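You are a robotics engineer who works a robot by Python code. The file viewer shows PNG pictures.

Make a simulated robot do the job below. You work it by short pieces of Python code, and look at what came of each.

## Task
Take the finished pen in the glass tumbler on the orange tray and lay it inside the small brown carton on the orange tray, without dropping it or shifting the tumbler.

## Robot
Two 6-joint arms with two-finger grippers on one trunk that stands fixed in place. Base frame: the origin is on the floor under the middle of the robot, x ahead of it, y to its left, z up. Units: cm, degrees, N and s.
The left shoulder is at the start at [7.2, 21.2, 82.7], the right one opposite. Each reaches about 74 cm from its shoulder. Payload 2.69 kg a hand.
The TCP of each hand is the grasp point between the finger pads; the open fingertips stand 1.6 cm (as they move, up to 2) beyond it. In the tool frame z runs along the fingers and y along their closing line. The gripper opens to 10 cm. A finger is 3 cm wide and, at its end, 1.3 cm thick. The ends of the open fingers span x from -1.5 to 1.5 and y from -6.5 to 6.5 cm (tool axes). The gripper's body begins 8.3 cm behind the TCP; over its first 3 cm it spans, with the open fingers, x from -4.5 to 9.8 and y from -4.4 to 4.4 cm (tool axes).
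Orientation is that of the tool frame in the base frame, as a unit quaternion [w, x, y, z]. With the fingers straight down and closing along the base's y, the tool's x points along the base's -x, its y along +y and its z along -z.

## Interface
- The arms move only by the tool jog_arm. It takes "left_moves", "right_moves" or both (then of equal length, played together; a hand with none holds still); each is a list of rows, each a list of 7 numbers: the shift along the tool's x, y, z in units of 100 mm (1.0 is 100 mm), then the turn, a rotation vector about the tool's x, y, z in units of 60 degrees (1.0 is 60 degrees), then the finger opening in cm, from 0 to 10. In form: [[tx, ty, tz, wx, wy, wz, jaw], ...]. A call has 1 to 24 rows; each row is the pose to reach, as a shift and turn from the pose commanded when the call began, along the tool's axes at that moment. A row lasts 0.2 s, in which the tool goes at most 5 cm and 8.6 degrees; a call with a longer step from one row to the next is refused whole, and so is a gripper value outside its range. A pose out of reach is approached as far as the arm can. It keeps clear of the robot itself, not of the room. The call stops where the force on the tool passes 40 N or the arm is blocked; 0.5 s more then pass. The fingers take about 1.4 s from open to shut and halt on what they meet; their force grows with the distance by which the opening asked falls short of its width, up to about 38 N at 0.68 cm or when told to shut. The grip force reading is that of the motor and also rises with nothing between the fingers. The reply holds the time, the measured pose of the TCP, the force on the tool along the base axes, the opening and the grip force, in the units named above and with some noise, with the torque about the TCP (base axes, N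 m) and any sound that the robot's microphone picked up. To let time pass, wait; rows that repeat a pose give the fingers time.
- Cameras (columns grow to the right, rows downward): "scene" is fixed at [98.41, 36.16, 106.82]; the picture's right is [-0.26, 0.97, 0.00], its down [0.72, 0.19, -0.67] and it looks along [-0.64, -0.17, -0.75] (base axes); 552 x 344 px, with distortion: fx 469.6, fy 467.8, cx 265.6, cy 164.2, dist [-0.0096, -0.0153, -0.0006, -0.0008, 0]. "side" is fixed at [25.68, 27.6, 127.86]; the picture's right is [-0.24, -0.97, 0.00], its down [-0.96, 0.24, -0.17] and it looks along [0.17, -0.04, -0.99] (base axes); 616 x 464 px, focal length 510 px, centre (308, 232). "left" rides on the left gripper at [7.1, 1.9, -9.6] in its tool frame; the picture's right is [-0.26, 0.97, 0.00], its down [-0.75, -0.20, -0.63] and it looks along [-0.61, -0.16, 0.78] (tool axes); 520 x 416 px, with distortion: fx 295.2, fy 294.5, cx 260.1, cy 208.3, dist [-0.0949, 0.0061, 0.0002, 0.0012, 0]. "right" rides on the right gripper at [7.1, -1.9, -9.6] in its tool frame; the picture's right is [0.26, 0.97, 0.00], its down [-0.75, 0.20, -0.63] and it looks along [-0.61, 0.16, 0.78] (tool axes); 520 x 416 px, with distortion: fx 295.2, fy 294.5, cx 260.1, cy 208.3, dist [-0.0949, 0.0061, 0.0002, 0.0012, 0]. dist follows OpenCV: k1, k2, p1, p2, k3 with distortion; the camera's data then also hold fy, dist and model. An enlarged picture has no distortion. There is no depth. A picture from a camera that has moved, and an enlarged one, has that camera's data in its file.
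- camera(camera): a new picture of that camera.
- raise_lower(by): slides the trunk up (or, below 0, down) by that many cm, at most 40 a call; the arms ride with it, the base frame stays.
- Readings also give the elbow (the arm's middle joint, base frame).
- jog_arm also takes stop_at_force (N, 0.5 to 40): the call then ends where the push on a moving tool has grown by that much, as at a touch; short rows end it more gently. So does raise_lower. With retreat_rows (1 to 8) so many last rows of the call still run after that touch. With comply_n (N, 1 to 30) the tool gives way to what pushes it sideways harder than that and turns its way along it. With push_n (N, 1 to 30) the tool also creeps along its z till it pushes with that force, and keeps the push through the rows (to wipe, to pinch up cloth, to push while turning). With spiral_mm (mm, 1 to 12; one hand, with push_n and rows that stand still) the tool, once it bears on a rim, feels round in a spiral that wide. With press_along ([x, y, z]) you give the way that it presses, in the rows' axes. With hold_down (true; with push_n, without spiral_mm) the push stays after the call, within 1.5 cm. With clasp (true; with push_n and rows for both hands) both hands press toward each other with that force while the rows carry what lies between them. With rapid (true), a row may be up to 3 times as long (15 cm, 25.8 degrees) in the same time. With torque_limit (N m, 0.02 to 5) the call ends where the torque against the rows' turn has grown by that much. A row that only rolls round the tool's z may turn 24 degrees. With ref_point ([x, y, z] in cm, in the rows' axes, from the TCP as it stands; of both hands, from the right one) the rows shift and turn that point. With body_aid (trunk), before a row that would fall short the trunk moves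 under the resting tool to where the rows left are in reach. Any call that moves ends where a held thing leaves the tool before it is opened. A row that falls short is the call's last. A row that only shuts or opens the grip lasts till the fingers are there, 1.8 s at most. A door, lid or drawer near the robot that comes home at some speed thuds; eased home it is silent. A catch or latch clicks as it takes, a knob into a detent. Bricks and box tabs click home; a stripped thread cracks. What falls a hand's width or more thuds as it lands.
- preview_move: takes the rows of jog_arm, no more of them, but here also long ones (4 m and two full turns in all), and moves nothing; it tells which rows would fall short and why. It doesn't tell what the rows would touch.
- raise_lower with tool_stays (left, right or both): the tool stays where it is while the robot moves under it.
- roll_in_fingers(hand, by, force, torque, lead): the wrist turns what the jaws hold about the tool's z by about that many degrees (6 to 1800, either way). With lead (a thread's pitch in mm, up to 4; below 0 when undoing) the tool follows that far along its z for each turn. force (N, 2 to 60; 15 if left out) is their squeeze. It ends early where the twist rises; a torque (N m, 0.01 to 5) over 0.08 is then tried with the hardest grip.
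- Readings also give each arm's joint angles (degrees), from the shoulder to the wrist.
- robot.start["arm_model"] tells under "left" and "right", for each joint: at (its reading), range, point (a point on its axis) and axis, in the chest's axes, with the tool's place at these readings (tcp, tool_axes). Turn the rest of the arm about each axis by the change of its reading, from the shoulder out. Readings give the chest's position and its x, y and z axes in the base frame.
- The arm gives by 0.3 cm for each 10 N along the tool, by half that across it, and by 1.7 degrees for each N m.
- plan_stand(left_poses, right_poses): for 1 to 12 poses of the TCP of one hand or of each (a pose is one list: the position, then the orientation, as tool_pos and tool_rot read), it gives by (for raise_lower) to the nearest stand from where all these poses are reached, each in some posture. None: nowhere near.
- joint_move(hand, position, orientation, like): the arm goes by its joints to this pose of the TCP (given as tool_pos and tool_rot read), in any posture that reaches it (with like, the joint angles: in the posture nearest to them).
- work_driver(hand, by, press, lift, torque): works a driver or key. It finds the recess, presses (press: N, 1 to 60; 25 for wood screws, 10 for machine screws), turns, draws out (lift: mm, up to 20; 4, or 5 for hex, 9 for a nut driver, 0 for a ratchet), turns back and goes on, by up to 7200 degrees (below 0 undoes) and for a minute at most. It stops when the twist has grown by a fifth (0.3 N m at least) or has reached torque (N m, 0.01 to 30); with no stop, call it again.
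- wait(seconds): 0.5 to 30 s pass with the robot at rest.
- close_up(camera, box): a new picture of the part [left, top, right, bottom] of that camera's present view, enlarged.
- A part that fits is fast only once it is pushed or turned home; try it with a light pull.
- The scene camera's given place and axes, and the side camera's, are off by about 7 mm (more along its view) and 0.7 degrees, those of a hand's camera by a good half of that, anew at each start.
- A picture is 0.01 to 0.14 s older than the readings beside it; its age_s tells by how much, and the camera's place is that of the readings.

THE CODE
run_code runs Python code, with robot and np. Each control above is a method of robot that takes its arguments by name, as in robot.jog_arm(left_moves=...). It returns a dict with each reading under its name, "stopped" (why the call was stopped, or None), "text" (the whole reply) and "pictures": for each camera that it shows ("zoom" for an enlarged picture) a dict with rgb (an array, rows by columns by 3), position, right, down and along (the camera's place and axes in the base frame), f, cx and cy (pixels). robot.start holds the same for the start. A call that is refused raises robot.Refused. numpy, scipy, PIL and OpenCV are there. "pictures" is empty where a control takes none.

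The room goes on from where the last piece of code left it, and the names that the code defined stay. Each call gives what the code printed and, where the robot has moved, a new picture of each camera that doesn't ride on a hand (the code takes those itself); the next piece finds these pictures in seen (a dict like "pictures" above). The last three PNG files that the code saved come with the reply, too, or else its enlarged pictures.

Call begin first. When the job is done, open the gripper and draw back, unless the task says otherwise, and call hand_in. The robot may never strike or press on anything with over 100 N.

Request:
begin()

```text
The code runs in /workdir/runs/start0.
t: 0.0
left_tool_pos: [26.28, 31.61, 61.32]
left_tool_rot: [0.0, 0.0, 1.0, 0.001]
left_ft_force: [0.5, 0.6, 0.2]
left_ft_torque: [0.02, 0.03, 0.01]
left_gripper_width: 9.98
left_grasp_force: 0.1
left_joint angles: [5.4, 79.4, 0.0, 130.8, -94.6, 100.8, -137.6]
left_elbow: [11.14, 49.3, 77.63]
right_tool_pos: [46.7, -21.22, 45.45]
right_tool_rot: [0.0, 0.0, 1.0, 0.0]
right_ft_force: [-0.3, -0.7, 0.8]
right_ft_torque: [-0.03, 0.02, 0.0]
right_gripper_width: 10.0
right_grasp_force: 0.1
right_joint angles: [28.9, -1.2, 0.0, 87.3, 1.0, -114.8, 9.2]
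right_elbow: [23.59, -19.25, 58.37]
trunk travel left (down, up): [-38.4, 55.6]
chest position: [0.04, 0.06, 82.55]
chest axes: [[1.0, 0.0, -0.0001], [0.0, 1.0, -0.0001], [0.0001, 0.0001, 1.0]]
at 0 s; pictures: scene, side
```

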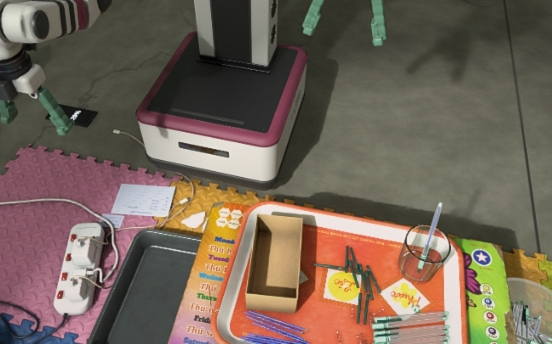

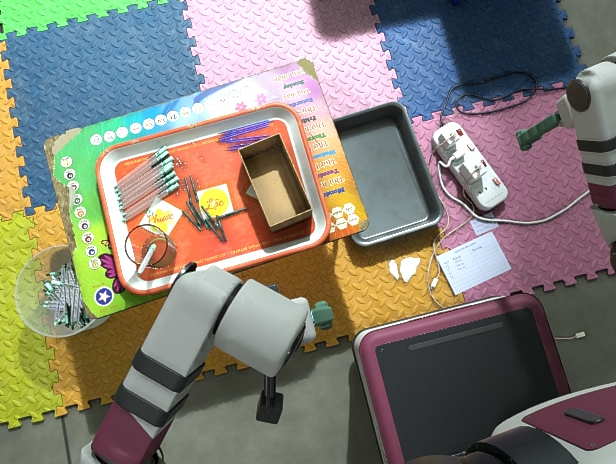

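```python
from PIL import Image
import json
print({k:v for k,v in robot.start.items() if k not in ('pictures','text')})
for k,p in robot.start['pictures'].items(): print(k,{a:b for a,b in p.items() if a!='rgb'})
z1=robot.close_up(camera='scene',box=[380,185,480,305])
z2=robot.close_up(camera='side',box=[110,205,200,295])
z3=robot.camera(camera='left')
Image.fromarray(z1['pictures']['zoom']['rgb']).save('a.png')
Image.fromarray(z2['pictures']['zoom']['rgb']).save('b.png')
Image.fromarray(z3['pictures']['left']['rgb']).save('c.png')
for z in (z1,z2,z3):
  for k,p in z['pictures'].items(): print(k,p['rgb'].shape,{a:b for a,b in p.items() if a!='rgb'})
```

```text
{'stopped': None, 't': 0.0, 'left_tool_pos': [26.28, 31.61, 61.32], 'left_tool_rot': [0.0, 0.0, 1.0, 0.001], 'left_ft_force': [0.5, 0.6, 0.2], 'left_ft_torque': [0.02, 0.03, 0.01], 'left_gripper_width': 9.98, 'left_grasp_force': 0.1, 'left_joint angles': [5.4, 79.4, 0.0, 130.8, -94.6, 100.8, -137.6], 'left_elbow': [11.14, 49.3, 77.63], 'right_tool_pos': [46.7, -21.22, 45.45], 'right_tool_rot': [0.0, 0.0, 1.0, 0.0], 'right_ft_force': [-0.3, -0.7, 0.8], 'right_ft_torque': [-0.03, 0.02, 0.0], 'right_gripper_width': 10.0, 'right_grasp_force': 0.1, 'right_joint angles': [28.9, -1.2, 0.0, 87.3, 1.0, -114.8, 9.2], 'right_elbow': [23.59, -19.25, 58.37], 'trunk travel left (down, up)': [-38.4, 55.6], 'chest position': [0.04, 0.06, 82.55], 'chest axes': [[1.0, 0.0, -0.0001], [0.0, 1.0, -0.0001], [0.0001, 0.0001, 1.0]], 'arm_model': {'left': {'at': [5.42, 79.39, 0.0, 130.8, -94.61, 100.79, -137.56], 'range': [[-66.0, 170.0], [-23.0, 147.0], [0.0, 0.0], [2.0, 144.0], [-164.0, 164.0], [-115.0, 115.0], [-172.0, 172.0]], 'point': [[6.99, 14.79, 0.01], [7.17, 21.21, 0.02], [7.55, 29.69, -1.55], [11.18, 49.39, -4.97], [18.52, 46.4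, -3.78], [26.28, 31.59, -0.78], [26.28, 31.59, -6.28]], 'axis': [[0.0, -0.9553, -0.2956], [0.9955, -0.0279, 0.0904], [0.0, 0.0, 0.0], [0.0837, -0.1852, -0.9791], [-0.7248, 0.663, -0.1873], [0.6749, 0.7379, 0.0002], [-0.0001, -0.0001, 1.0]], 'slides': [False, False, False, False, False, False, False], 'tcp': [26.28, 31.59, -21.28], 'tool_axes': [[-1.0, 0.0, -0.0001], [0.0, 1.0, 0.0001], [0.0001, 0.0001, -1.0]]}, 'right': {'at': [28.88, -1.23, 0.0, 87.32, 1.02, -114.79, 9.21], 'range': [[-66.0, 170.0], [-23.0, 147.0], [0.0, 0.0], [2.0, 144.0], [-164.0, 164.0], [-115.0, 115.0], [-172.0, 172.0]], 'point': [[6.99, -14.81, 0.01], [7.91, -21.16, 0.23], [11.86, -20.68, -7.42], [23.5, -19.15, -24.01], [31.4, -17.92, -23.35], [46.65, -21.21, -16.64], [46.65, -21.21, -22.14]], 'axis': [[0.0, -0.9554, 0.2954], [-0.8756, -0.1427, -0.4615], [0.0, 0.0, 0.0], [0.1526, -0.9882, 0.016], [0.8961, 0.1452, 0.4195], [0.16, -0.9871, -0.0001], [0.0003, 0.0001, -1.0]], 'slides': [False, False, False, False, False, False, False], 'tcp': [46.65, -21.21, -37.14], 'tool_axes': [[-1.0, 0.0001, -0.0003], [0.0001, 1.0, 0.0001], [0.0003, 0.0001, -1.0]]}}}
scene {'position': array([ 98.41,  36.16, 106.82]), 'right': array([-0.255 ,  0.9669,  0.    ]), 'down': array([ 0.7211,  0.1902, -0.6663]), 'along': array([-0.6442, -0.1699, -0.7457]), 'f': 469.6, 'cx': 265.6, 'cy': 164.2, 'fy': 467.8, 'dist': array([-0.0096, -0.0153, -0.0006, -0.0008,  0.    ]), 'model': 'radial', 'age_s': 0.036}
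right {'position': array([ 39.64, -23.05,  55.11]), 'right': array([-0.2576,  0.9663, -0.    ]), 'down': array([0.7505, 0.2001, 0.6298]), 'along': array([ 0.6086,  0.1623, -0.7767]), 'f': 295.2, 'cx': 260.1, 'cy': 208.3, 'fy': 294.5, 'dist': array([-0.0949,  0.0061,  0.0002,  0.0012,  0.    ]), 'model': 'radial', 'age_s': 0.041}
left {'position': array([19.08, 33.44, 71.  ]), 'right': array([2.569e-01, 9.665e-01, 6.000e-04]), 'down': array([ 0.751 , -0.2001,  0.6291]), 'along': array([ 0.6082, -0.1611, -0.7773]), 'f': 295.2, 'cx': 260.1, 'cy': 208.3, 'fy': 294.5, 'dist': array([-0.0949,  0.0061,  0.0002,  0.0012,  0.    ]), 'model': 'radial', 'age_s': 0.024}
side {'position': array([ 25.68,  27.6 , 127.86]), 'right': array([-0.2419, -0.9703,  0.    ]), 'down': array([-0.9559,  0.2382, -0.172 ]), 'along': array([ 0.1669, -0.0416, -0.9851]), 'f': 510.0, 'cx': 308.0, 'cy': 232.0, 'age_s': 0.049}
zoom (347, 552, 3) {'position': array([ 98.41,  36.16, 106.82]), 'right': array([-0.255 ,  0.9669,  0.    ]), 'down': array([ 0.7211,  0.1902, -0.6663]), 'along': array([-0.6442, -0.1699, -0.7457]), 'f': 1341.9, 'cx': -195.9, 'cy': -59.8, 'age_s': 0.036}
zoom (464, 616, 3) {'position': array([ 25.68,  27.6 , 127.86]), 'right': array([-0.2419, -0.9703,  0.    ]), 'down': array([-0.9559,  0.2382, -0.172 ]), 'along': array([ 0.1669, -0.0416, -0.9851]), 'f': 2629.3, 'cx': 1096.8, 'cy': 139.2, 'age_s': 0.049}
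left (416, 520, 3) {'position': array([19.08, 33.44, 71.  ]), 'right': array([2.569e-01, 9.665e-01, 6.000e-04]), 'down': array([ 0.751 , -0.2001,  0.6291]), 'along': array([ 0.6082, -0.1611, -0.7773]), 'f': 295.2, 'cx': 260.1, 'cy': 208.3, 'fy': 294.5, 'dist': array([-0.0949,  0.0061,  0.0002,  0.0012,  0.    ]), 'model': 'radial', 'age_s': 0.024}
at 0 s; pictures: a.png, b.png, c.png
```

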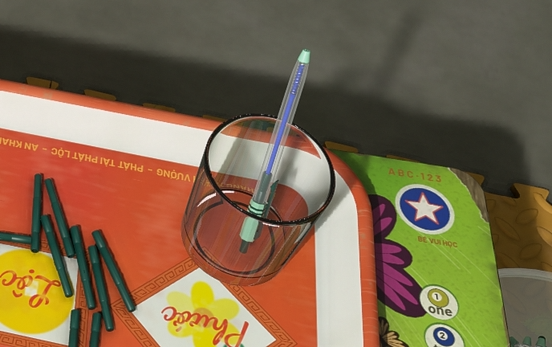

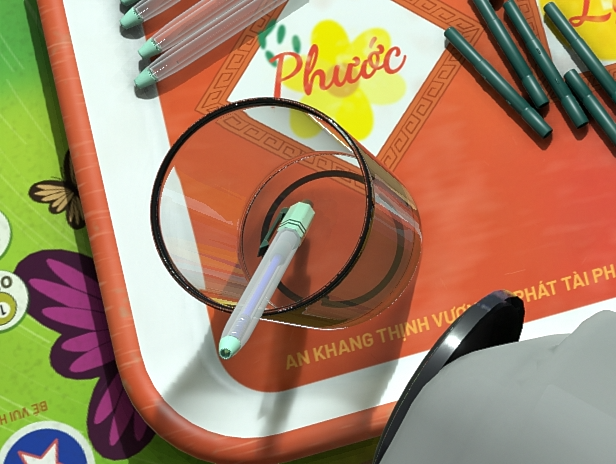

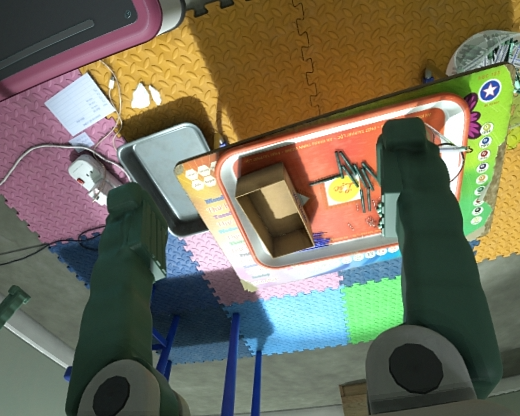

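```python
import cv2
from scipy.spatial.transform import Rotation as Rot
def ray(p,u,v):
    fy=p.get('fy',p['f'])
    if 'dist' in p:
        K=np.array([[p['f'],0,p['cx']],[0,fy,p['cy']],[0,0,1]])
        x,y=cv2.undistortPoints(np.array([[[u,v]]],float),K,np.array(p['dist'],float))[0,0]
    else:
        x=(u-p['cx'])/p['f']; y=(v-p['cy'])/fy
    d=np.array(p['along'])+x*np.array(p['right'])+y*np.array(p['down'])
    return np.array(p['position'],float), d/np.linalg.norm(d)
def tri(*obs):
    A=np.zeros((3,3));b=np.zeros(3);rs=[]
    for p,u,v in obs:
        o,d=ray(p,u,v);M=np.eye(3)-np.outer(d,d);A+=M;b+=M@o;rs.append((o,M))
    X=np.linalg.solve(A,b)
    return X.round(2),[round(float(np.linalg.norm(M@(X-o))),2) for o,M in rs]
def onz(p,u,v,z):
    o,d=ray(p,u,v);return (o+d*(z-o[2])/d[2]).round(2)
def proj(p,X):
    X=np.array(X,float)-np.array(p['position'])
    c=np.array([X@p['right'],X@p['down'],X@p['along']])
    K=np.array([[p['f'],0,p['cx']],[0,p.get('fy',p['f']),p['cy']],[0,0,1]])
    return cv2.projectPoints(c.reshape(1,3),np.zeros(3),np.zeros(3),K,np.array(p.get('dist',np.zeros(5)),float))[0][0,0].round(1)
A=z1['pictures']['zoom'];B=z2['pictures']['zoom']
print('top',tri((A,305,51),(B,227,352)))
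print('green low',tri((A,256,207),(B,293,228)))
print('rim ctr',tri((A,268,168),(B,263,205)))
print('bottom ctr',tri((A,238,235),(B,333,240)))
z4=robot.close_up(camera='scene',box=[220,200,340,330])
z5=robot.close_up(camera='side',box=[220,120,340,245])
C=z4['pictures']['zoom'];D=z5['pictures']['zoom']
Image.fromarray(C['rgb']).save('a.png')
Image.fromarray(D['rgb']).save('b.png')
```

```text
top (array([40.76, 53.92, 39.  ]), [0.24, 0.24])
green low (array([46.46, 53.54, 29.14]), [0.26, 0.26])
rim ctr (array([46.54, 53.15, 33.88]), [0.28, 0.28])
bottom ctr (array([46.43, 53.21, 25.27]), [0.18, 0.18])
at 0 s; pictures: a.png, b.png
```

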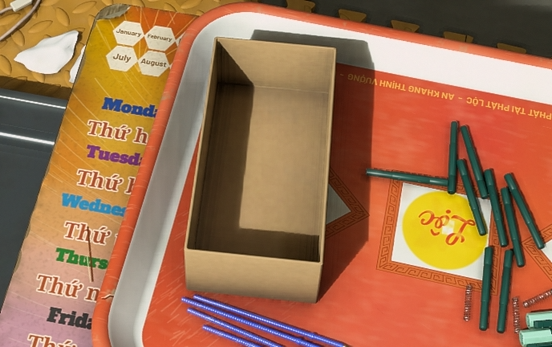

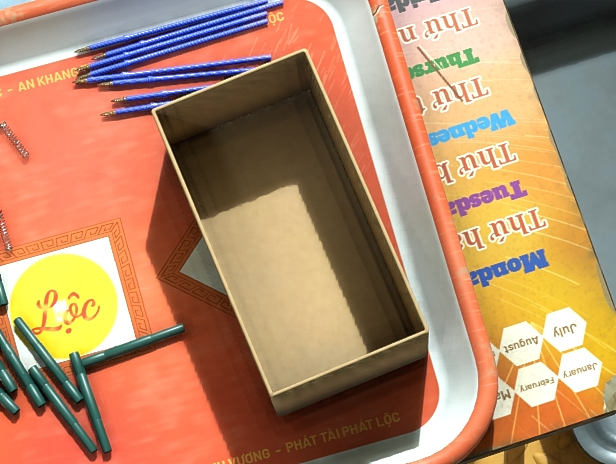

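```python
cs=[tri((C,216,37),(D,428,331)),tri((C,335,49),(D,272,395)),tri((C,322,263),(D,153,110)),tri((C,185,249),(D,305,50))]
for c in cs: print(c)
P=np.array([c[0] for c in cs]);print(P.mean(0),[np.linalg.norm(P[i]-P[(i+1)%4]) for i in range(4)])
print('bottom corner -x,+y', tri((C,331,93),(D,279,417)))
print('bottom corner +x,+y', onz(C,316,303,25))
print('green bit',tri((C,366,172),(D,184,328)))
print('green bit',tri((C,455,123),(D,106,450)))
print(robot.close_up(camera='scene',box=[405,195,455,285])['pictures']['zoom']['f'])
```

```text
(array([46.27, 21.2 , 31.27]), [0.43, 0.43])
(array([44.94, 29.92, 31.09]), [0.39, 0.39])
(array([61.62, 32.55, 30.89]), [0.39, 0.39])
(array([62.97, 23.76, 30.93]), [0.5, 0.5])
[53.95   26.8575 31.045 ] [np.float64(8.822680998426728), np.float64(16.88725258886122), np.float64(8.893154670869047), np.float64(16.898496974583267)]
bottom corner -x,+y (array([44.85, 29.97, 25.08]), [0.42, 0.42])
bottom corner +x,+y [61.79 32.07 25.  ]
green bit (array([50.99, 33.92, 25.15]), [0.43, 0.43])
green bit (array([45.27, 39.62, 25.38]), [0.37, 0.37])
1791.7
at 0 s; pictures: 007_zoom.png
```

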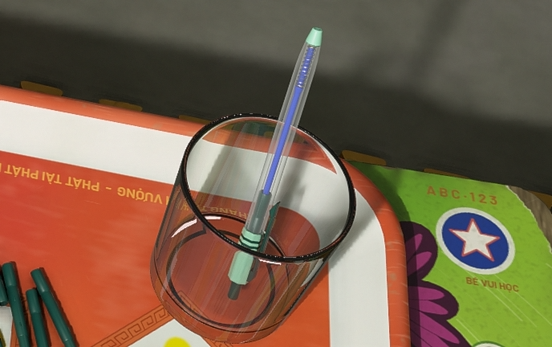

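```python
from scipy.optimize import least_squares
AM=robot.start['arm_model']['left']
def fk(q,cz):
    R=np.eye(3);t=np.zeros(3);pts=[]
    for i in range(7):
        a=np.array(AM['axis'][i]);p=np.array(AM['point'][i])
        pts.append(R@p+t)
        if np.linalg.norm(a)<.1: continue
        Ri=Rot.from_rotvec(a/np.linalg.norm(a)*np.radians(q[i]-AM['at'][i])).as_matrix()
        t=R@(p-Ri@p)+t;R=R@Ri
    off=np.array([0.04,0.06,cz])
    return R@np.array(AM['tcp'])+t+off, R@np.array(AM['tool_axes']).T, np.array(pts)+off
rng=np.array(AM['range']);idx=[0,1,3,4,5,6]
def ik(p,R,cz,q0):
    def f(x):
        q=np.zeros(7);q[idx]=x;P,RR,_=fk(q,cz)
        return np.r_[P-p,20*Rot.from_matrix(RR@R.T).as_rotvec()]
    x0=np.clip(np.array(q0,float)[idx],rng[idx,0]+.1,rng[idx,1]-.1)
    s=least_squares(f,x0,bounds=(rng[idx,0],rng[idx,1]))
    q=np.zeros(7);q[idx]=s.x
    return q.round(1),round(float(np.linalg.norm(s.fun)),2)
def q2R(q): return Rot.from_quat([q[1],q[2],q[3],q[0]]).as_matrix()
def R2q(R):
    q=Rot.from_matrix(R).as_quat();return [float(q[3]),float(q[0]),float(q[1]),float(q[2])]
unit=lambda v:np.array(v,float)/np.linalg.norm(v)
top=np.array([40.76,53.92,39.0]);u=unit(top-np.array([46.46,53.54,29.14]))
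def graspR(u,psi,lean=0):
    d0=unit(np.array([0,0,-1.])+u[2]*u); s=np.cross(u,d0); s=s if s[1]>0 else -s
    d=np.cos(np.radians(psi))*d0+np.sin(np.radians(psi))*s
    R=np.c_[u,np.cross(d,u),d]
    return R@Rot.from_euler('y',-lean,degrees=True).as_matrix()
q0=robot.start['left_joint angles']
np.set_printoptions(suppress=True,linewidth=160)
for cz in (82.5,72,62,52):
  for psi in (40,55,70,85):
    R=graspR(u,psi);p=top-3*u-1.2*R[:,2]
    q,e=ik(p,R,cz,q0);print(cz,psi,R[:,2].round(2),q,e,'elbow',fk(q,cz)[2][3].round(0))
Rd=np.diag([-1.,1,-1]);Rp=Rot.from_euler('z',8.8,degrees=True).as_matrix()@Rd
for cz in (82.5,72,62,52):
    print(cz,'place',ik(np.array([49.8,26.2,27.2]),Rp,cz,q0),'above',ik(np.array([49.8,26.2,42]),Rp,cz,q0),'look',ik(np.array([33,54,50]),Rd,cz,q0))
```

```text
82.5 40 [-0.62  0.69 -0.38] [  19.8   41.9    0.    62.7 -164.   105.8 -172. ] 23.61 elbow [19. 40. 64.]
82.5 55 [-0.44  0.85 -0.29] [  12.    45.     0.    76.1 -164.   103.9 -172. ] 26.01 elbow [15. 41. 63.]
82.5 70 [-0.23  0.96 -0.17] [   0.5   51.2    0.    92.4 -164.    97.5 -172. ] 28.47 elbow [10. 44. 65.]
82.5 85 [-0.01  1.   -0.04] [ -30.6   82.4    0.   117.8 -164.    68.6 -172. ] 30.34 elbow [ 2. 50. 79.]
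72 40 [-0.62  0.69 -0.38] [  20.1   47.3    0.    74.8 -164.   115.  -172. ] 22.65 elbow [19. 42. 55.]
72 55 [-0.44  0.85 -0.29] [   9.6   52.6    0.    94.2 -164.   115.  -172. ] 24.54 elbow [14. 44. 55.]
72 70 [-0.23  0.96 -0.17] [ -62.1  147.     0.    97.1 -115.9   32.8 -172. ] 22.37 elbow [23. 40. 85.]
72 85 [-0.01  1.   -0.04] [ -60.   147.     0.   102.1 -131.3   37.  -172. ] 22.8 elbow [23. 40. 86.]
62 40 [-0.62  0.69 -0.38] [   6.7   74.4    0.   105.8 -135.9  115.  -172. ] 22.44 elbow [12. 49. 55.]
62 55 [-0.44  0.85 -0.29] [ -52.4  147.     0.   100.2 -106.1   46.4 -172. ] 18.42 elbow [22. 39. 78.]
62 70 [-0.23  0.96 -0.17] [ -51.4  147.     0.   104.5 -120.4   48.4 -172. ] 17.91 elbow [22. 39. 78.]
62 85 [-0.01  1.   -0.04] [ -51.1  147.     0.   109.9 -135.5   52.8 -172. ] 17.61 elbow [22. 39. 78.]
52 40 [-0.62  0.69 -0.38] [   6.3   92.9    0.   113.7 -121.9  115.  -172. ] 22.03 elbow [11. 50. 54.]
52 55 [-0.44  0.85 -0.29] [ -41.2  147.     0.   105.3 -108.9   61.  -172. ] 16.2 elbow [20. 39. 70.]
52 70 [-0.23  0.96 -0.17] [ -41.3  147.     0.   110.6 -123.1   63.1 -172. ] 14.8 elbow [20. 39. 70.]
52 85 [-0.01  1.   -0.04] [ -42.4  147.     0.   115.9 -137.4   67.4 -172. ] 13.53 elbow [20. 39. 70.]
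82.5 place (array([  37.2,   15.8,    0. ,   23.5, -164. ,   58.4, -172. ]), 3.02) above (array([  33.3,   23. ,    0. ,   62.9, -157.8,   96.8, -171.9]), 0.0) look (array([  -9.2,   77.5,    0. ,   89.3, -112. ,   76.6, -172. ]), 5.81)
72 place (array([  32.6,   20.5,    0. ,   55.1, -160.7,   88. , -172. ]), 0.7) above (array([  38.6,   28.7,    0. ,   76.6, -151. ,  115. , -165.9]), 0.04) look (array([  -9.9,   95.8,    0. ,   90.5,  -93.4,   77.9, -172. ]), 5.23)
62 place (array([  35.4,   26. ,    0. ,   71.8, -154.5,  107.4, -168.6]), 0.0) above (array([  42.5,   38.9,    0. ,   81.9, -133.2,  115. , -159.7]), 4.31) look (array([   4. ,  101.7,    0. ,   86.2,  -87.5,   94.7, -172. ]), 6.07)
52 place (array([  40.7,   33.7,    0. ,   78.8, -142. ,  115. , -163.2]), 2.44) above (array([  48.1,   49.2,    0. ,   86.6, -117. ,  115. , -151.8]), 7.42) look (array([  25. ,  102.1,    0. ,   80. ,  -88.2,  114.3, -172. ]), 7.11)
at 0 s; pictures: none, as the robot has not moved
```

```python
def ikall(p,R,cz,n=14):
    out=[];rs=np.random.RandomState(0)
    seeds=[[20,40,0,80,a,b,c] for a in (-100,0,100) for b in (-70,70) for c in (-100,100)]
    for s in seeds:
        q,e=ik(p,R,cz,s)
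        if e<.15 and not any(np.abs(q-o).max()<3 for o in out): out.append(q)
    return out
for cz in (72,62,52,45):
  for psi in (40,55,70,85,100):
    R=graspR(u,psi);p=top-3*u-1.2*R[:,2]
    print(cz,psi,[(q.round(0).tolist(),fk(q,cz)[2][3].round(0).tolist()) for q in ikall(p,R,cz)])
for cz in (82,72,62,52):
    print(cz,'place',ikall(np.array([49.8,26.2,27.2]),Rp,cz),'above',ikall(np.array([49.8,26.2,40]),Rp,cz),'look',ikall(np.array([33,54,50]),Rd,cz))
```

```text
72 40 []
72 55 []
72 70 [([36.0, 16.0, 0.0, 16.0, -60.0, -86.0, -26.0], [27.0, 27.0, 52.0]), ([31.0, 23.0, 0.0, 51.0, 123.0, 96.0, 127.0], [25.0, 31.0, 51.0])]
72 85 [([23.0, 16.0, 0.0, 33.0, -74.0, -81.0, -27.0], [21.0, 28.0, 48.0]), ([19.0, 20.0, 0.0, 66.0, 112.0, 88.0, 124.0], [20.0, 30.0, 47.0])]
72 100 [([14.0, 17.0, 0.0, 38.0, -88.0, -73.0, -21.0], [17.0, 29.0, 46.0]), ([11.0, 18.0, 0.0, 72.0, 102.0, 76.0, 129.0], [15.0, 30.0, 46.0])]
62 40 [([59.0, 35.0, 0.0, 20.0, 142.0, 109.0, 124.0], [34.0, 33.0, 54.0])]
62 55 [([40.0, 22.0, 0.0, 39.0, -48.0, -106.0, -49.0], [29.0, 29.0, 44.0])]
62 70 [([28.0, 20.0, 0.0, 56.0, -59.0, -99.0, -54.0], [24.0, 30.0, 40.0]), ([25.0, 29.0, 0.0, 82.0, 123.0, 110.0, 103.0], [22.0, 34.0, 41.0])]
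62 85 [([17.0, 19.0, 0.0, 66.0, -69.0, -88.0, -54.0], [19.0, 30.0, 37.0]), ([15.0, 27.0, 0.0, 94.0, 118.0, 97.0, 102.0], [18.0, 34.0, 38.0])]
62 100 [([8.0, 20.0, 0.0, 71.0, -78.0, -75.0, -48.0], [14.0, 31.0, 36.0]), ([6.0, 26.0, 0.0, 100.0, 114.0, 83.0, 106.0], [13.0, 34.0, 37.0])]
52 40 []
52 55 []
52 70 [([31.0, 25.0, 0.0, 72.0, -59.0, -107.0, -73.0], [25.0, 32.0, 32.0])]
52 85 [([21.0, 24.0, 0.0, 84.0, -64.0, -95.0, -74.0], [20.0, 32.0, 29.0]), ([19.0, 36.0, 0.0, 109.0, 124.0, 108.0, 86.0], [19.0, 38.0, 31.0])]
52 100 [([10.0, 25.0, 0.0, 91.0, -68.0, -80.0, -71.0], [15.0, 33.0, 27.0]), ([8.0, 38.0, 0.0, 117.0, 126.0, 95.0, 91.0], [14.0, 39.0, 30.0])]
45 40 []
45 55 []
45 70 [([37.0, 30.0, 0.0, 78.0, -58.0, -111.0, -84.0], [27.0, 33.0, 27.0])]
45 85 [([26.0, 29.0, 0.0, 91.0, -61.0, -100.0, -86.0], [23.0, 34.0, 24.0])]
45 100 [([15.0, 30.0, 0.0, 101.0, -61.0, -86.0, -84.0], [18.0, 35.0, 22.0]), ([14.0, 49.0, 0.0, 124.0, 135.0, 105.0, 84.0], [16.0, 43.0, 28.0])]
82 place [] above [array([ 32.5,   7.1,   0. ,  68.2,   8.7, -99.3,  15.7])] look [array([ -3. ,  69. ,   0. ,  97.2,  68.9, -89.7,   5.8]), array([   0.8,   72.8,    0. ,   68.5, -106.4,   84.5,  159.6])]
72 place [array([ 32.7,   6.5,   0. ,  61. ,   8.2, -92.4,  14.9])] above [array([  37.1,   27.5,    0. ,   74.9, -152.6,  112. , -167. ])] look [array([ -8.4,  94.5,   0. , 103.1,  92.8, -81.2,  10.7]), array([ -0.8,  88.2,   0. ,  73.5, -91.5,  88.8, 163.3])]
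62 place [array([  34.7,    9.2,    0. ,   81.7,   11.6, -114.8,   18.4]), array([  35.4,   26. ,    0. ,   71.8, -154.5,  107.4, -168.6])] above [] look [array([  1. , 102. ,   0. ,  70.8, -79. ,  94.8, 161.5]), array([-18.7, 114.2,   0. ,  70.9, -60.9,  81. , 156.9])]
52 place [] above [] look [array([  22.2,  106.3,    0. ,   90.4,  107.8, -111. ,    7.3]), array([ -1.8, 125.7,   0. ,  86.3, 125.8, -90.4,  -3.5]), array([-12.5, 122.6,   0. ,  59.7, -55.5,  95.2, 151.1])]
at 0 s; pictures: none, as the robot has not moved
```

```python
sol=ikall(np.array([33,52,60.]),Rd,82.5);print(sol)
like=[s for s in sol if s[5]<0][0]
def show(r):
    print({k:v for k,v in r.items() if k.startswith('left') or k in('stopped','t','chest position')})
    extra=[l for l in r['text'].split('\n') if not l.startswith(('left_','right_','t:','chest','trunk'))]
    if extra: print(extra)
r=robot.joint_move(hand='left',position=[33,52,60.],orientation=R2q(Rd),like=[float(x) for x in like]);show(r)
L0=robot.camera(camera='left')['pictures']['left'];Image.fromarray(L0['rgb']).save('a.png')
```

```text
[array([ -9.5,  94.7,   0. , 108.1,  91.9, -79.8,  15.5]), array([ -2. ,  88.1,   0. ,  78.8, -91.5,  87.8, 168.2])]
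{'stopped': None, 't': 4.4, 'left_tool_pos': [32.98, 52.04, 60.02], 'left_tool_rot': [0.001, 0.0, 1.0, -0.002], 'left_ft_force': [-0.8, -0.8, 0.4], 'left_ft_torque': [0.02, 0.0, 0.0], 'left_gripper_width': 9.98, 'left_grasp_force': 0.1, 'left_joint angles': [-9.2, 94.1, 0.0, 107.7, 91.5, -80.1, 15.2], 'left_elbow': [8.28, 49.95, 84.31], 'chest position': [0.03, 0.06, 82.56]}
at 4 s; pictures: scene, side, a.png
```

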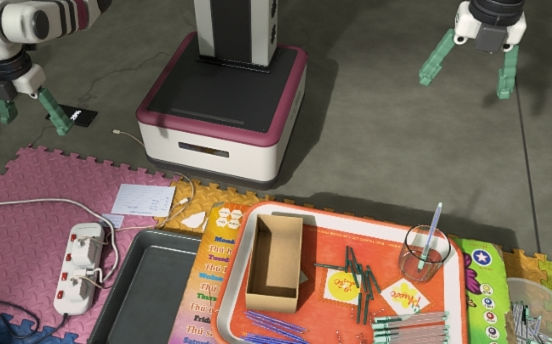

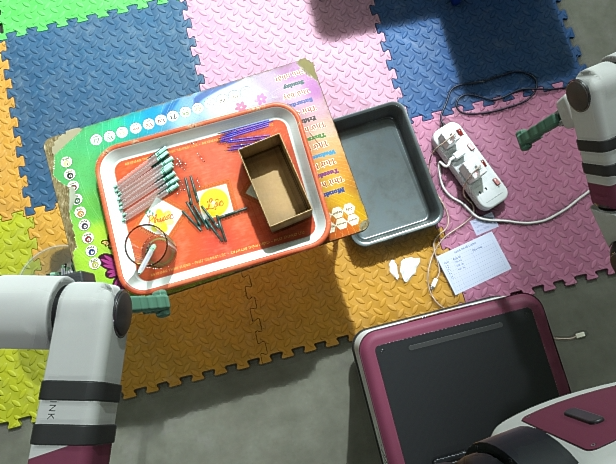

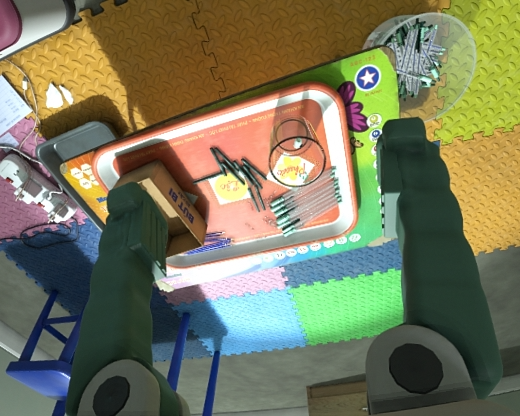

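```python
st=r
def pose(r=None):
    r=r or st
    return np.array(r['left_tool_pos'],float),q2R(r['left_tool_rot'])
def rows_to(p1,R1,jaw,step=2.5,ang=6,hold=1,frm=None):
    p0,R0=frm or pose()
    dp=R0.T@(np.array(p1,float)-p0);rv=Rot.from_matrix(R0.T@R1).as_rotvec()
    n=max(1,int(np.ceil(max(np.linalg.norm(dp)/step,np.degrees(np.linalg.norm(rv))/ang))))
    rows=[[*(dp*k/n/10),*(np.degrees(rv)*k/n/60),jaw] for k in range(1,n+1)]
    rows+= [rows[-1]]*hold
    return [[float(x) for x in w] for w in rows]
def goto(p1,R1,jaw,step=2.5,ang=6,hold=1,**kw):
    global st
    rows=rows_to(p1,R1,jaw,step,ang,hold)
    assert len(rows)<=24,len(rows)
    st=robot.jog_arm(left_moves=rows,**kw);show(st)
    p,R=pose();print('err',(p-p1).round(2),np.degrees(Rot.from_matrix(R@R1.T).magnitude()).round(2))
    return st
def snap(name,cam='left',box=None):
    p=robot.camera(camera=cam)['pictures'][cam] if box is None else robot.close_up(camera=cam,box=[int(b) for b in box])['pictures']['zoom']
    Image.fromarray(p['rgb']).save(name);return p
st=robot.raise_lower(by=-10);show(st)
L1=snap('a.png')
c=proj(L1,[44,53.5,33]);print(c)
L1z=snap('b.png',box=[c[0]-65,c[1]-65,c[0]+65,c[1]+65])
print(proj(L1z,top))
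```

```text
{'stopped': None, 't': 6.1, 'left_tool_pos': [33.02, 51.95, 50.04], 'left_tool_rot': [0.001, 0.001, 1.0, -0.001], 'left_ft_force': [0.4, 0.0, -1.3], 'left_ft_torque': [0.02, -0.02, 0.03], 'left_gripper_width': 9.98, 'left_grasp_force': 0.0, 'left_joint angles': [-9.2, 94.2, 0.0, 107.7, 91.6, -80.2, 15.1], 'left_elbow': [8.47, 49.51, 74.22], 'chest position': [-0.07, -0.03, 72.71]}
[300.  177.9]
[273.7 235.6]
at 6 s; pictures: scene, side, a.png, b.png
```

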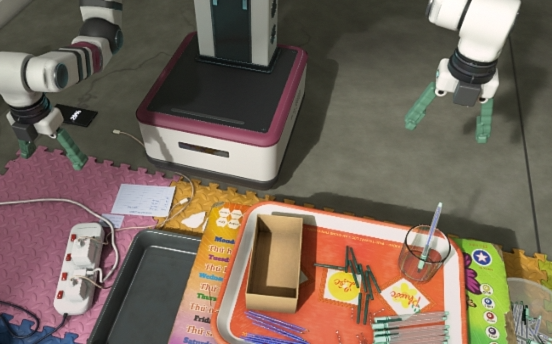

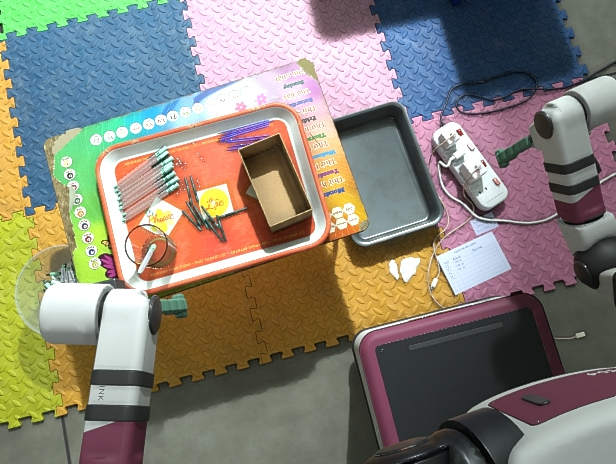

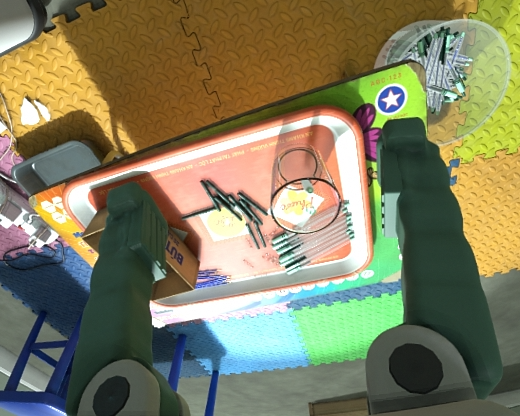

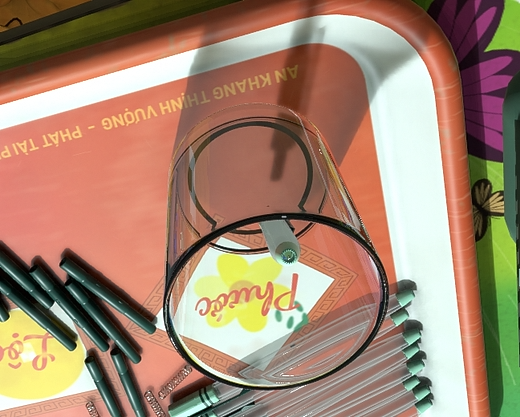

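```python
print(tri((A,305,51),(B,227,352),(L1z,289,256)))
Rg=graspR(u,72);pg=top-3*u-1.2*Rg[:,2];print(Rg.round(2),pg)
W1=pg-9*Rg[:,2]+np.array([0,0,10.]);print(W1)
def chk(p0,R0,p1,R1,cz,q,n=8):
    rv=Rot.from_matrix(R0.T@R1).as_rotvec()
    for k in range(1,n+1):
        q,e=ik(p0+(p1-p0)*k/n,R0@Rot.from_rotvec(rv*k/n).as_matrix(),cz,q);pts=fk(q,cz)[2]
        print(q,e,'elbow',pts[3].round(0),'wrist',pts[5].round(0))
    return q
q=chk(*pose(),W1,Rg,72.7,st['left_joint angles'])
q=chk(W1-[0,0,6],Rg,pg,Rg,66.7,q,3)
print(robot.preview_move(left_moves=rows_to(W1,Rg,3.5))['text'])
```

```text
(array([40.96, 53.96, 39.36]), [0.38, 0.27, 0.35])
[[-0.5   0.84 -0.2 ]
 [ 0.03  0.25  0.97]
 [ 0.87  0.48 -0.15]] [42.50484344 52.65987595 36.59010192]
[44.33657844 43.95925159 47.98433385]
[   7.2   73.7    0.   110.1   70.9 -110.4   14.9] 0.0 elbow [12. 49. 65.] wrist [36. 48. 70.]
[   7.5   69.     0.   114.4   61.7 -115.    10.6] 2.79 elbow [12. 48. 63.] wrist [36. 46. 69.]
[   5.7   66.8    0.   117.8   54.  -115.     4.2] 6.19 elbow [12. 48. 62.] wrist [35. 44. 69.]
[  25.    24.     0.    83.3  -28.1 -115.   -40.6] 5.89 elbow [22. 32. 50.] wrist [45. 35. 59.]
[  27.4   19.1    0.    78.5  -40.  -115.   -48.2] 3.44 elbow [24. 29. 50.] wrist [46. 31. 58.]
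[  29.9   15.5    0.    72.8  -49.1 -115.   -53.6] 0.83 elbow [25. 27. 50.] wrist [47. 29. 58.]
[  30.6   11.9    0.    65.2  -59.4 -110.5  -55.6] 0.0 elbow [25. 26. 50.] wrist [48. 26. 55.]
[  30.5    9.     0.    57.1  -69.7 -104.7  -55.3] 0.0 elbow [25. 24. 50.] wrist [49. 24. 51.]
[  28.8   12.     0.    54.4  -66.6 -101.4  -51.8] 0.0 elbow [24. 26. 43.] wrist [48. 27. 43.]
[ 27.8  14.9   0.   50.3 -63.7 -97.6 -47.9] 0.0 elbow [24. 27. 44.] wrist [47. 30. 42.]
[ 27.5  17.6   0.   44.5 -61.2 -93.1 -43.3] 0.0 elbow [24. 29. 44.] wrist [47. 33. 40.]
left hand would fall short: row 3, 4, 5, 6, 7, 8, 9, 10, 11, 12, 13, 14, 15, 16, 17 (row 3: joint 5 at its end (1 is at the shoulder); short by 0.7 cm and 3.0 degrees; another posture of the arm reaches the last pose; with body_aid the robot looks for a place from which the rows are in reach)
at 6 s; pictures: scene, side
```

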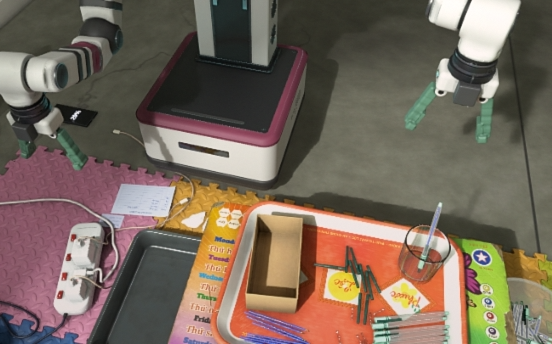

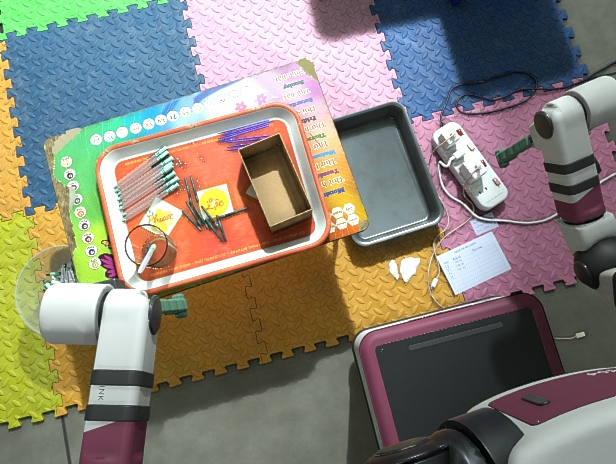

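```python
qa=np.array(st['left_joint angles']);qb,e=ik(W1,Rg,72.7,[30.5,9,0,57,-70,-105,-55]);print(qb,e)
for k in range(13):
    q=qa+(qb-qa)*k/12;p,R,pts=fk(q,72.7)
    tips=[p+R@np.array([0,s*6.5,1.6]) for s in(-1,1)]
    print(k,p.round(1),R[:,2].round(2),'tips',np.round(tips,0).tolist(),'elbow',pts[3].round(0))
```

```text
[  30.5    9.     0.    57.1  -69.7 -104.7  -55.3] 0.0
0 [33.  52.1 50.1] [ 0. -0. -1.] tips [[33.0, 46.0, 49.0], [33.0, 59.0, 48.0]] elbow [ 8. 50. 75.]
1 [34.9 56.  49.4] [ 0.08  0.12 -0.99] tips [[35.0, 50.0, 47.0], [35.0, 63.0, 49.0]] elbow [ 9. 50. 71.]
2 [36.1 59.3 48.5] [ 0.12  0.24 -0.96] tips [[36.0, 53.0, 45.0], [37.0, 66.0, 49.0]] elbow [ 9. 50. 68.]
3 [36.8 62.  47.5] [ 0.13  0.36 -0.92] tips [[36.0, 57.0, 44.0], [38.0, 69.0, 48.0]] elbow [10. 49. 64.]
4 [37.1 63.7 46.4] [ 0.11  0.47 -0.88] tips [[36.0, 59.0, 42.0], [38.0, 70.0, 48.0]] elbow [11. 47. 61.]
5 [37.2 64.6 45.3] [ 0.06  0.56 -0.82] tips [[36.0, 60.0, 40.0], [39.0, 71.0, 48.0]] elbow [13. 46. 58.]
6 [37.3 64.4 44.2] [-0.    0.64 -0.76] tips [[36.0, 61.0, 39.0], [39.0, 70.0, 47.0]] elbow [14. 44. 56.]
7 [37.6 63.2 43.5] [-0.07  0.72 -0.69] tips [[35.0, 60.0, 38.0], [40.0, 69.0, 47.0]] elbow [16. 41. 54.]
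8 [38.3 61.  43.1] [-0.14  0.78 -0.61] tips [[35.0, 58.0, 38.0], [41.0, 66.0, 46.0]] elbow [18. 38. 52.]
9 [39.3 58.  43.3] [-0.19  0.83 -0.52] tips [[35.0, 56.0, 38.0], [43.0, 63.0, 47.0]] elbow [20. 35. 51.]
10 [40.7 54.1 44.2] [-0.22  0.89 -0.41] tips [[36.0, 53.0, 40.0], [45.0, 58.0, 48.0]] elbow [22. 32. 50.]
11 [42.5 49.4 45.8] [-0.23  0.93 -0.29] tips [[37.0, 49.0, 42.0], [47.0, 53.0, 49.0]] elbow [23. 28. 50.]
12 [44.4 43.9 48. ] [-0.2   0.97 -0.16] tips [[39.0, 44.0, 45.0], [50.0, 47.0, 51.0]] elbow [25. 24. 50.]
at 6 s; pictures: none, as the robot has not moved
```

```python
st=robot.jog_arm(left_moves=[[0,0,0,0,0,0,4.0]]);show(st)
st=robot.raise_lower(by=10);show(st)
st=robot.joint_move(hand='left',position=[float(x) for x in W1+[0,0,10]],orientation=R2q(Rg),like=[float(x) for x in qb]);show(st)
L2=snap('a.png')
```

```text
{'stopped': None, 't': 7.3, 'left_tool_pos': [32.99, 51.9, 49.99], 'left_tool_rot': [0.001, 0.001, 1.0, -0.002], 'left_ft_force': [0.5, 0.3, 0.3], 'left_mean force': [0.14, 0.14, -0.06], 'left_ft_torque': [0.0, 0.01, -0.02], 'left_gripper_width': 4.0, 'left_grasp_force': 0.2, 'left_joint angles': [-9.3, 94.2, 0.0, 107.8, 91.6, -80.0, 15.1], 'left_elbow': [8.47, 49.51, 74.22], "left joints allow a turn about the tool's z of": [180.0, -150.0], 'chest position': [-0.06, -0.04, 72.71]}
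["left joints allow a turn about the tool's z of: [180.0, -150.0]"]
{'stopped': None, 't': 9.1, 'left_tool_pos': [33.08, 52.08, 59.81], 'left_tool_rot': [0.001, 0.001, 1.0, -0.002], 'left_ft_force': [0.4, 0.3, 0.1], 'left_ft_torque': [-0.02, 0.0, -0.05], 'left_gripper_width': 4.0, 'left_grasp_force': 0.2, 'left_joint angles': [-9.2, 94.0, 0.0, 107.7, 91.4, -80.1, 15.1], 'left_elbow': [8.47, 49.96, 84.67], 'chest position': [-0.0, 0.03, 82.6]}
{'stopped': None, 't': 13.1, 'left_tool_pos': [44.37, 43.93, 57.93], 'left_tool_rot': [-0.385, 0.316, 0.692, 0.523], 'left_ft_force': [0.1, 0.0, -0.2], 'left_ft_torque': [-0.02, 0.02, -0.01], 'left_gripper_width': 4.0, 'left_grasp_force': 0.0, 'left_joint angles': [30.4, 9.1, 0.0, 57.5, -69.7, -104.6, -55.4], 'left_elbow': [24.74, 24.34, 59.37], 'chest position': [-0.02, 0.02, 82.6]}
at 13 s; pictures: scene, side, a.png
```

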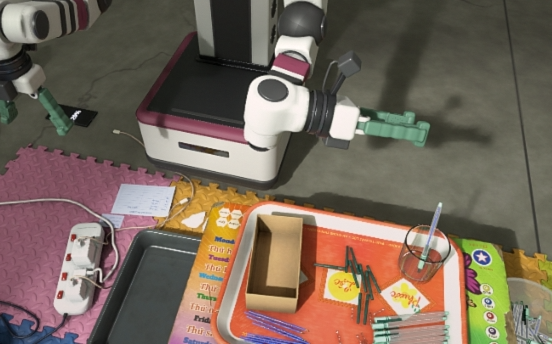

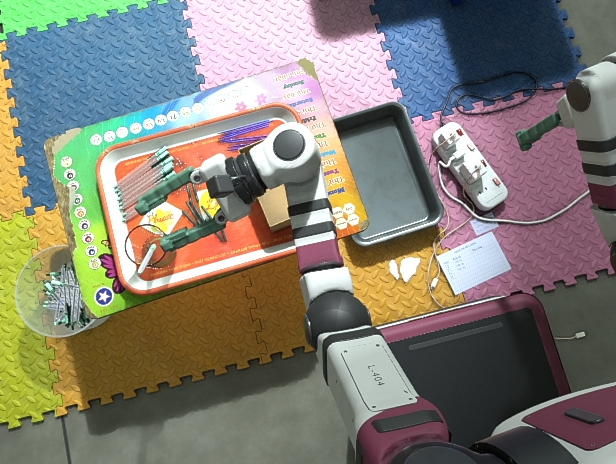

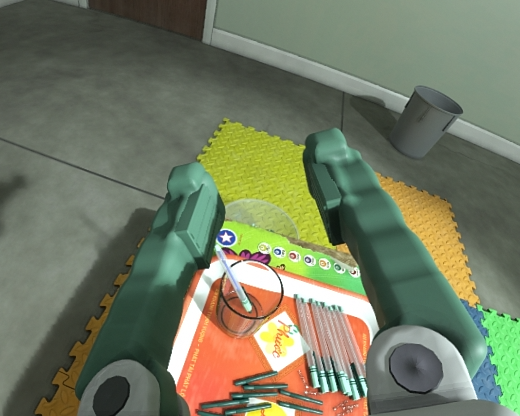

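```python
st=robot.raise_lower(by=-9);show(st)
c=proj(snap('a.png'),[44,53.7,33]);L3z=snap('a.png',box=[c[0]-75,c[1]-70,c[0]+75,c[1]+70])
st=robot.raise_lower(by=-7);show(st)
L4=snap('c.png');c=proj(L4,[44,53.7,33]);L4z=snap('b.png',box=[c[0]-100,c[1]-100,c[0]+100,c[1]+80])
print(proj(L3z,top),proj(L4z,top))
```

```text
{'stopped': None, 't': 14.8, 'left_tool_pos': [44.34, 43.89, 49.06], 'left_tool_rot': [-0.385, 0.316, 0.692, 0.523], 'left_ft_force': [0.3, 0.0, 0.3], 'left_ft_torque': [0.0, 0.01, 0.0], 'left_gripper_width': 4.0, 'left_grasp_force': 0.1, 'left_joint angles': [30.5, 9.1, 0.0, 57.1, -69.6, -104.5, -55.0], 'left_elbow': [24.79, 24.21, 51.05], 'chest position': [-0.02, 0.13, 73.77]}
{'stopped': None, 't': 16.2, 'left_tool_pos': [44.45, 43.88, 42.05], 'left_tool_rot': [-0.385, 0.316, 0.692, 0.523], 'left_ft_force': [-0.5, -0.5, 0.3], 'left_ft_torque': [-0.01, 0.01, 0.0], 'left_gripper_width': 4.0, 'left_grasp_force': 0.0, 'left_joint angles': [30.5, 9.1, 0.0, 57.4, -69.6, -104.6, -55.3], 'left_elbow': [24.5, 24.03, 43.79], 'chest position': [-0.03, 0.05, 66.7]}
[204.3  53.6] [212.7  67.4]
at 16 s; pictures: scene, side, a.png, c.png, b.png
```

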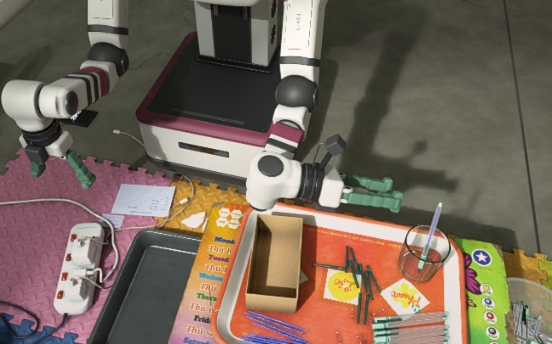

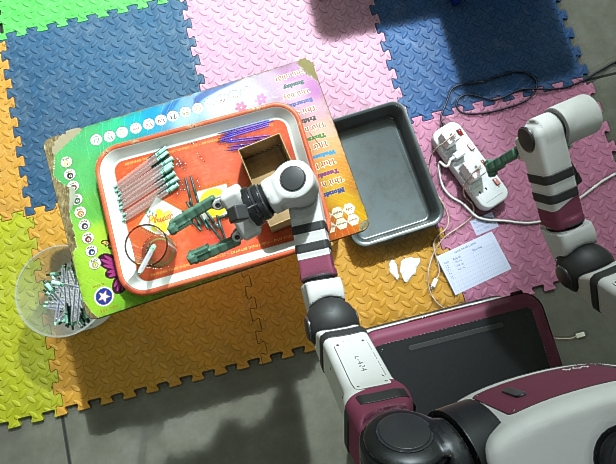

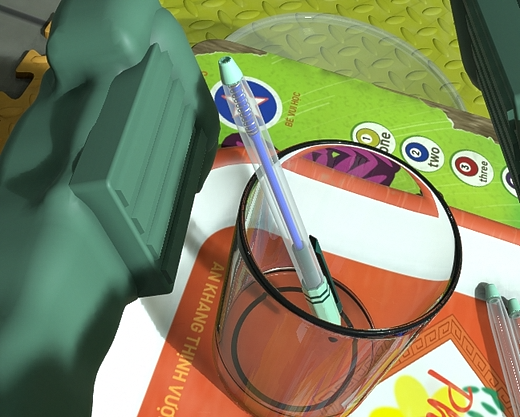

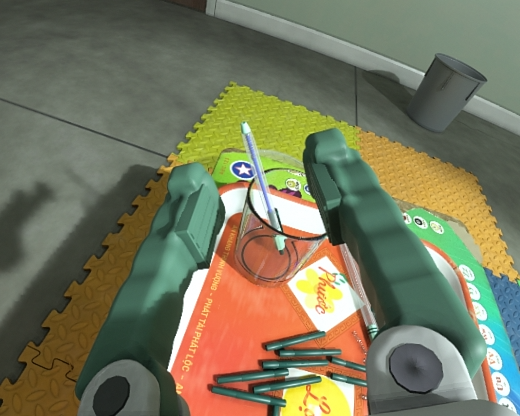

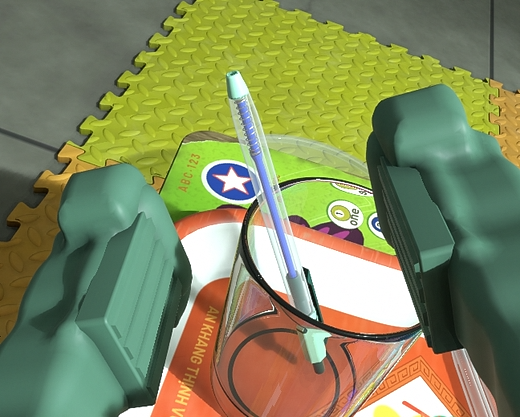

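```python
print('tip hand',tri((L1z,289,256),(L3z,225,60),(L4z,232,73)))
print('tip all',tri((L1z,289,256),(L3z,225,60),(L4z,232,73),(A,305,50),(B,227,353)))
print('butt',tri((L4z,320,371),(A,243,252)))
print('ring',tri((L3z,318,294),(B,293,222),(A,256,209)))
# pen axis from planes
def plane(p,a,b):
    o,d1=ray(p,*a);_,d2=ray(p,*b);n=unit(np.cross(d1,d2));return n,n@o
pl=[plane(L4z,(232,73),(320,371)),plane(L3z,(225,60),(328,316)),plane(A,(305,50),(243,252)),plane(B,(227,353),(299,210)),plane(L1z,(289,256),(270,215))]
N=np.array([x[0] for x in pl[:4]]);ax=np.linalg.svd(N)[2][-1];ax*=np.sign(ax[2]);print(ax,N@ax)
# rim fit from hand views
rimpts=[(L1z,[(280,215),(388,293),(275,388),(163,305),(200,239),(355,236)]),(L3z,[(240,215),(330,142),(462,258),(375,334),(272,292),(420,176)]),(L4z,[(243,232),(330,179),(375,339),(280,300)])]
def fr(x):
    out=[]
    for p,l in rimpts:
        for a in l:
            X=onz(p,*a,x[2]) if False else None
            o,d=ray(p,*a);X=o+d*(x[2]-o[2])/d[2];out.append(np.hypot(*(X[:2]-x[:2]))-x[3])
    return out
s=least_squares(fr,[46.5,53.2,33.9,3.9]);print(s.x.round(2),np.abs(s.fun).max());rim=s.x
```

```text
tip hand (array([41.43, 54.13, 38.94]), [0.14, 0.09, 0.07])
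tip all (array([41.16, 53.96, 39.14]), [0.33, 0.28, 0.26, 0.42, 0.49])
butt (array([48.45, 53.21, 26.61]), [0.09, 0.09])
ring (array([46.81, 53.46, 29.33]), [0.22, 0.31, 0.21])
[-0.48880794  0.02016149  0.87215842] [ 0.00671251 -0.00037552  0.00549089 -0.01052273]
[47.2  53.3  34.1   3.91] 0.1973431078309691
at 16 s; pictures: none, as the robot has not moved
```

```python
top=np.array([41.35,54.05,39.0]);u=unit([-0.493,0.04,0.869])
Rg=graspR(u,72);pg=top-2.8*u-1.1*Rg[:,2];print(pg)
goto(pg-4*Rg[:,2],Rg,3.5,step=1.2,stop_at_force=6)
L5=snap('a.png');Bz=snap('b.png','side',[115,210,225,293]);Az=snap('c.png','scene',[370,180,480,270])
print(proj(L5,top),proj(L5,top-2.8*u))
```

```text
[42.94037768 52.87136329 36.73471539]
{'stopped': None, 't': 19.4, 'left_tool_pos': [43.63, 49.18, 37.34], 'left_tool_rot': [-0.391, 0.323, 0.685, 0.523], 'left_ft_force': [0.1, -0.8, 0.6], 'left_ft_torque': [-0.01, 0.02, 0.04], 'left_gripper_width': 3.47, 'left_grasp_force': 0.1, 'left_joint angles': [28.9, 13.8, 0.0, 46.1, -64.6, -96.6, -45.6], 'left_elbow': [24.22, 26.52, 43.61], "left joints allow a turn about the tool's z of": [120.0, -210.0], 'chest position': [-0.03, 0.06, 66.7]}
["left joints allow a turn about the tool's z of: [120.0, -210.0]"]
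err [-0.07  0.19 -0.01] 0.65
[250.   97.6] [264.6 147.3]
at 19 s; pictures: scene, side, a.png, b.png, c.png
```

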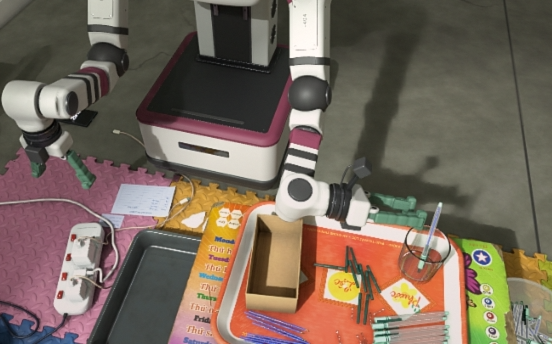

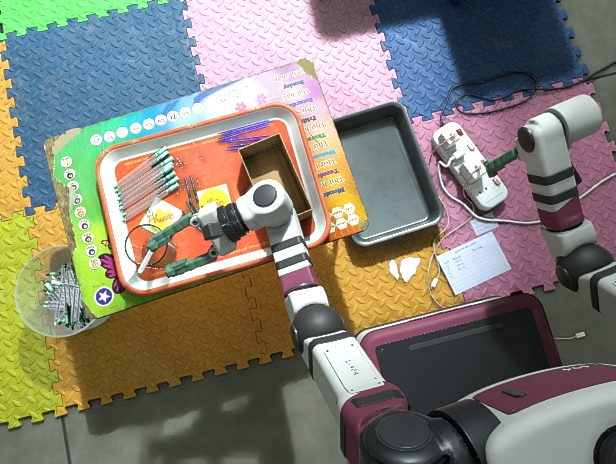

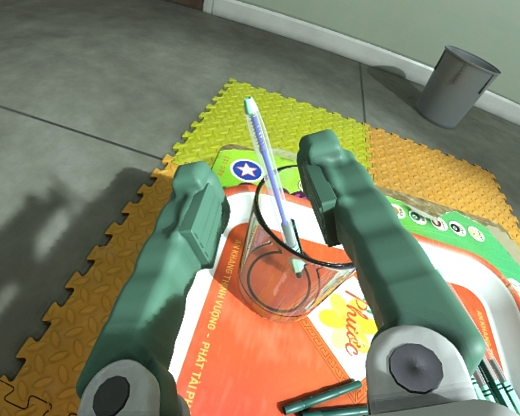

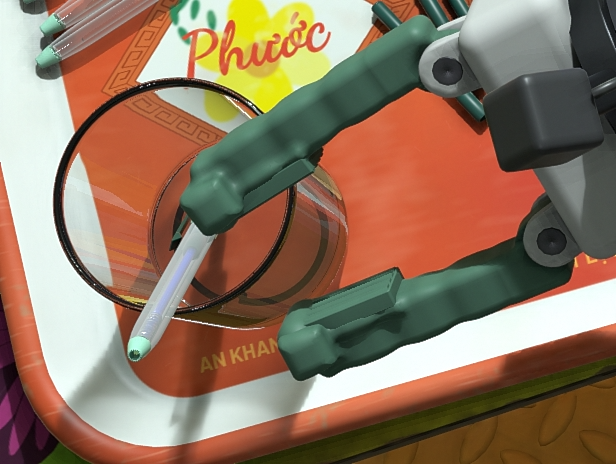

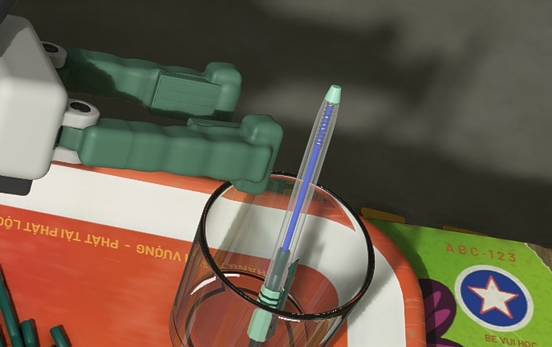

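```python
Lz=snap('a.png',box=[160,85,370,285])
Bz2=snap('b.png','side',[132,228,197,283])
Az2=snap('c.png','scene',[385,190,450,240])
def overlay(p,name,scale=2):
    im=cv2.resize(p['rgb'].copy(),None,fx=scale,fy=scale,interpolation=cv2.INTER_CUBIC)
    P,R=pose();w=st['left_gripper_width']/2
    for s in(-1,1):
        for x in (-1.5,0,1.5):
            for z,col in((-1,(0,0,255)),(0,(255,0,0)),(1,(255,255,0)),(2,(255,0,255))):
                c=proj(p,P+R@np.array([x,s*w,z]))*scale;cv2.circle(im,(int(c[0]),int(c[1])),3,col,-1)
    Image.fromarray(im).save(name)
overlay(Lz,'a.png');overlay(Bz2,'b.png');overlay(Az2,'c.png')
```

```text
at 19 s; pictures: a.png, b.png, c.png
```

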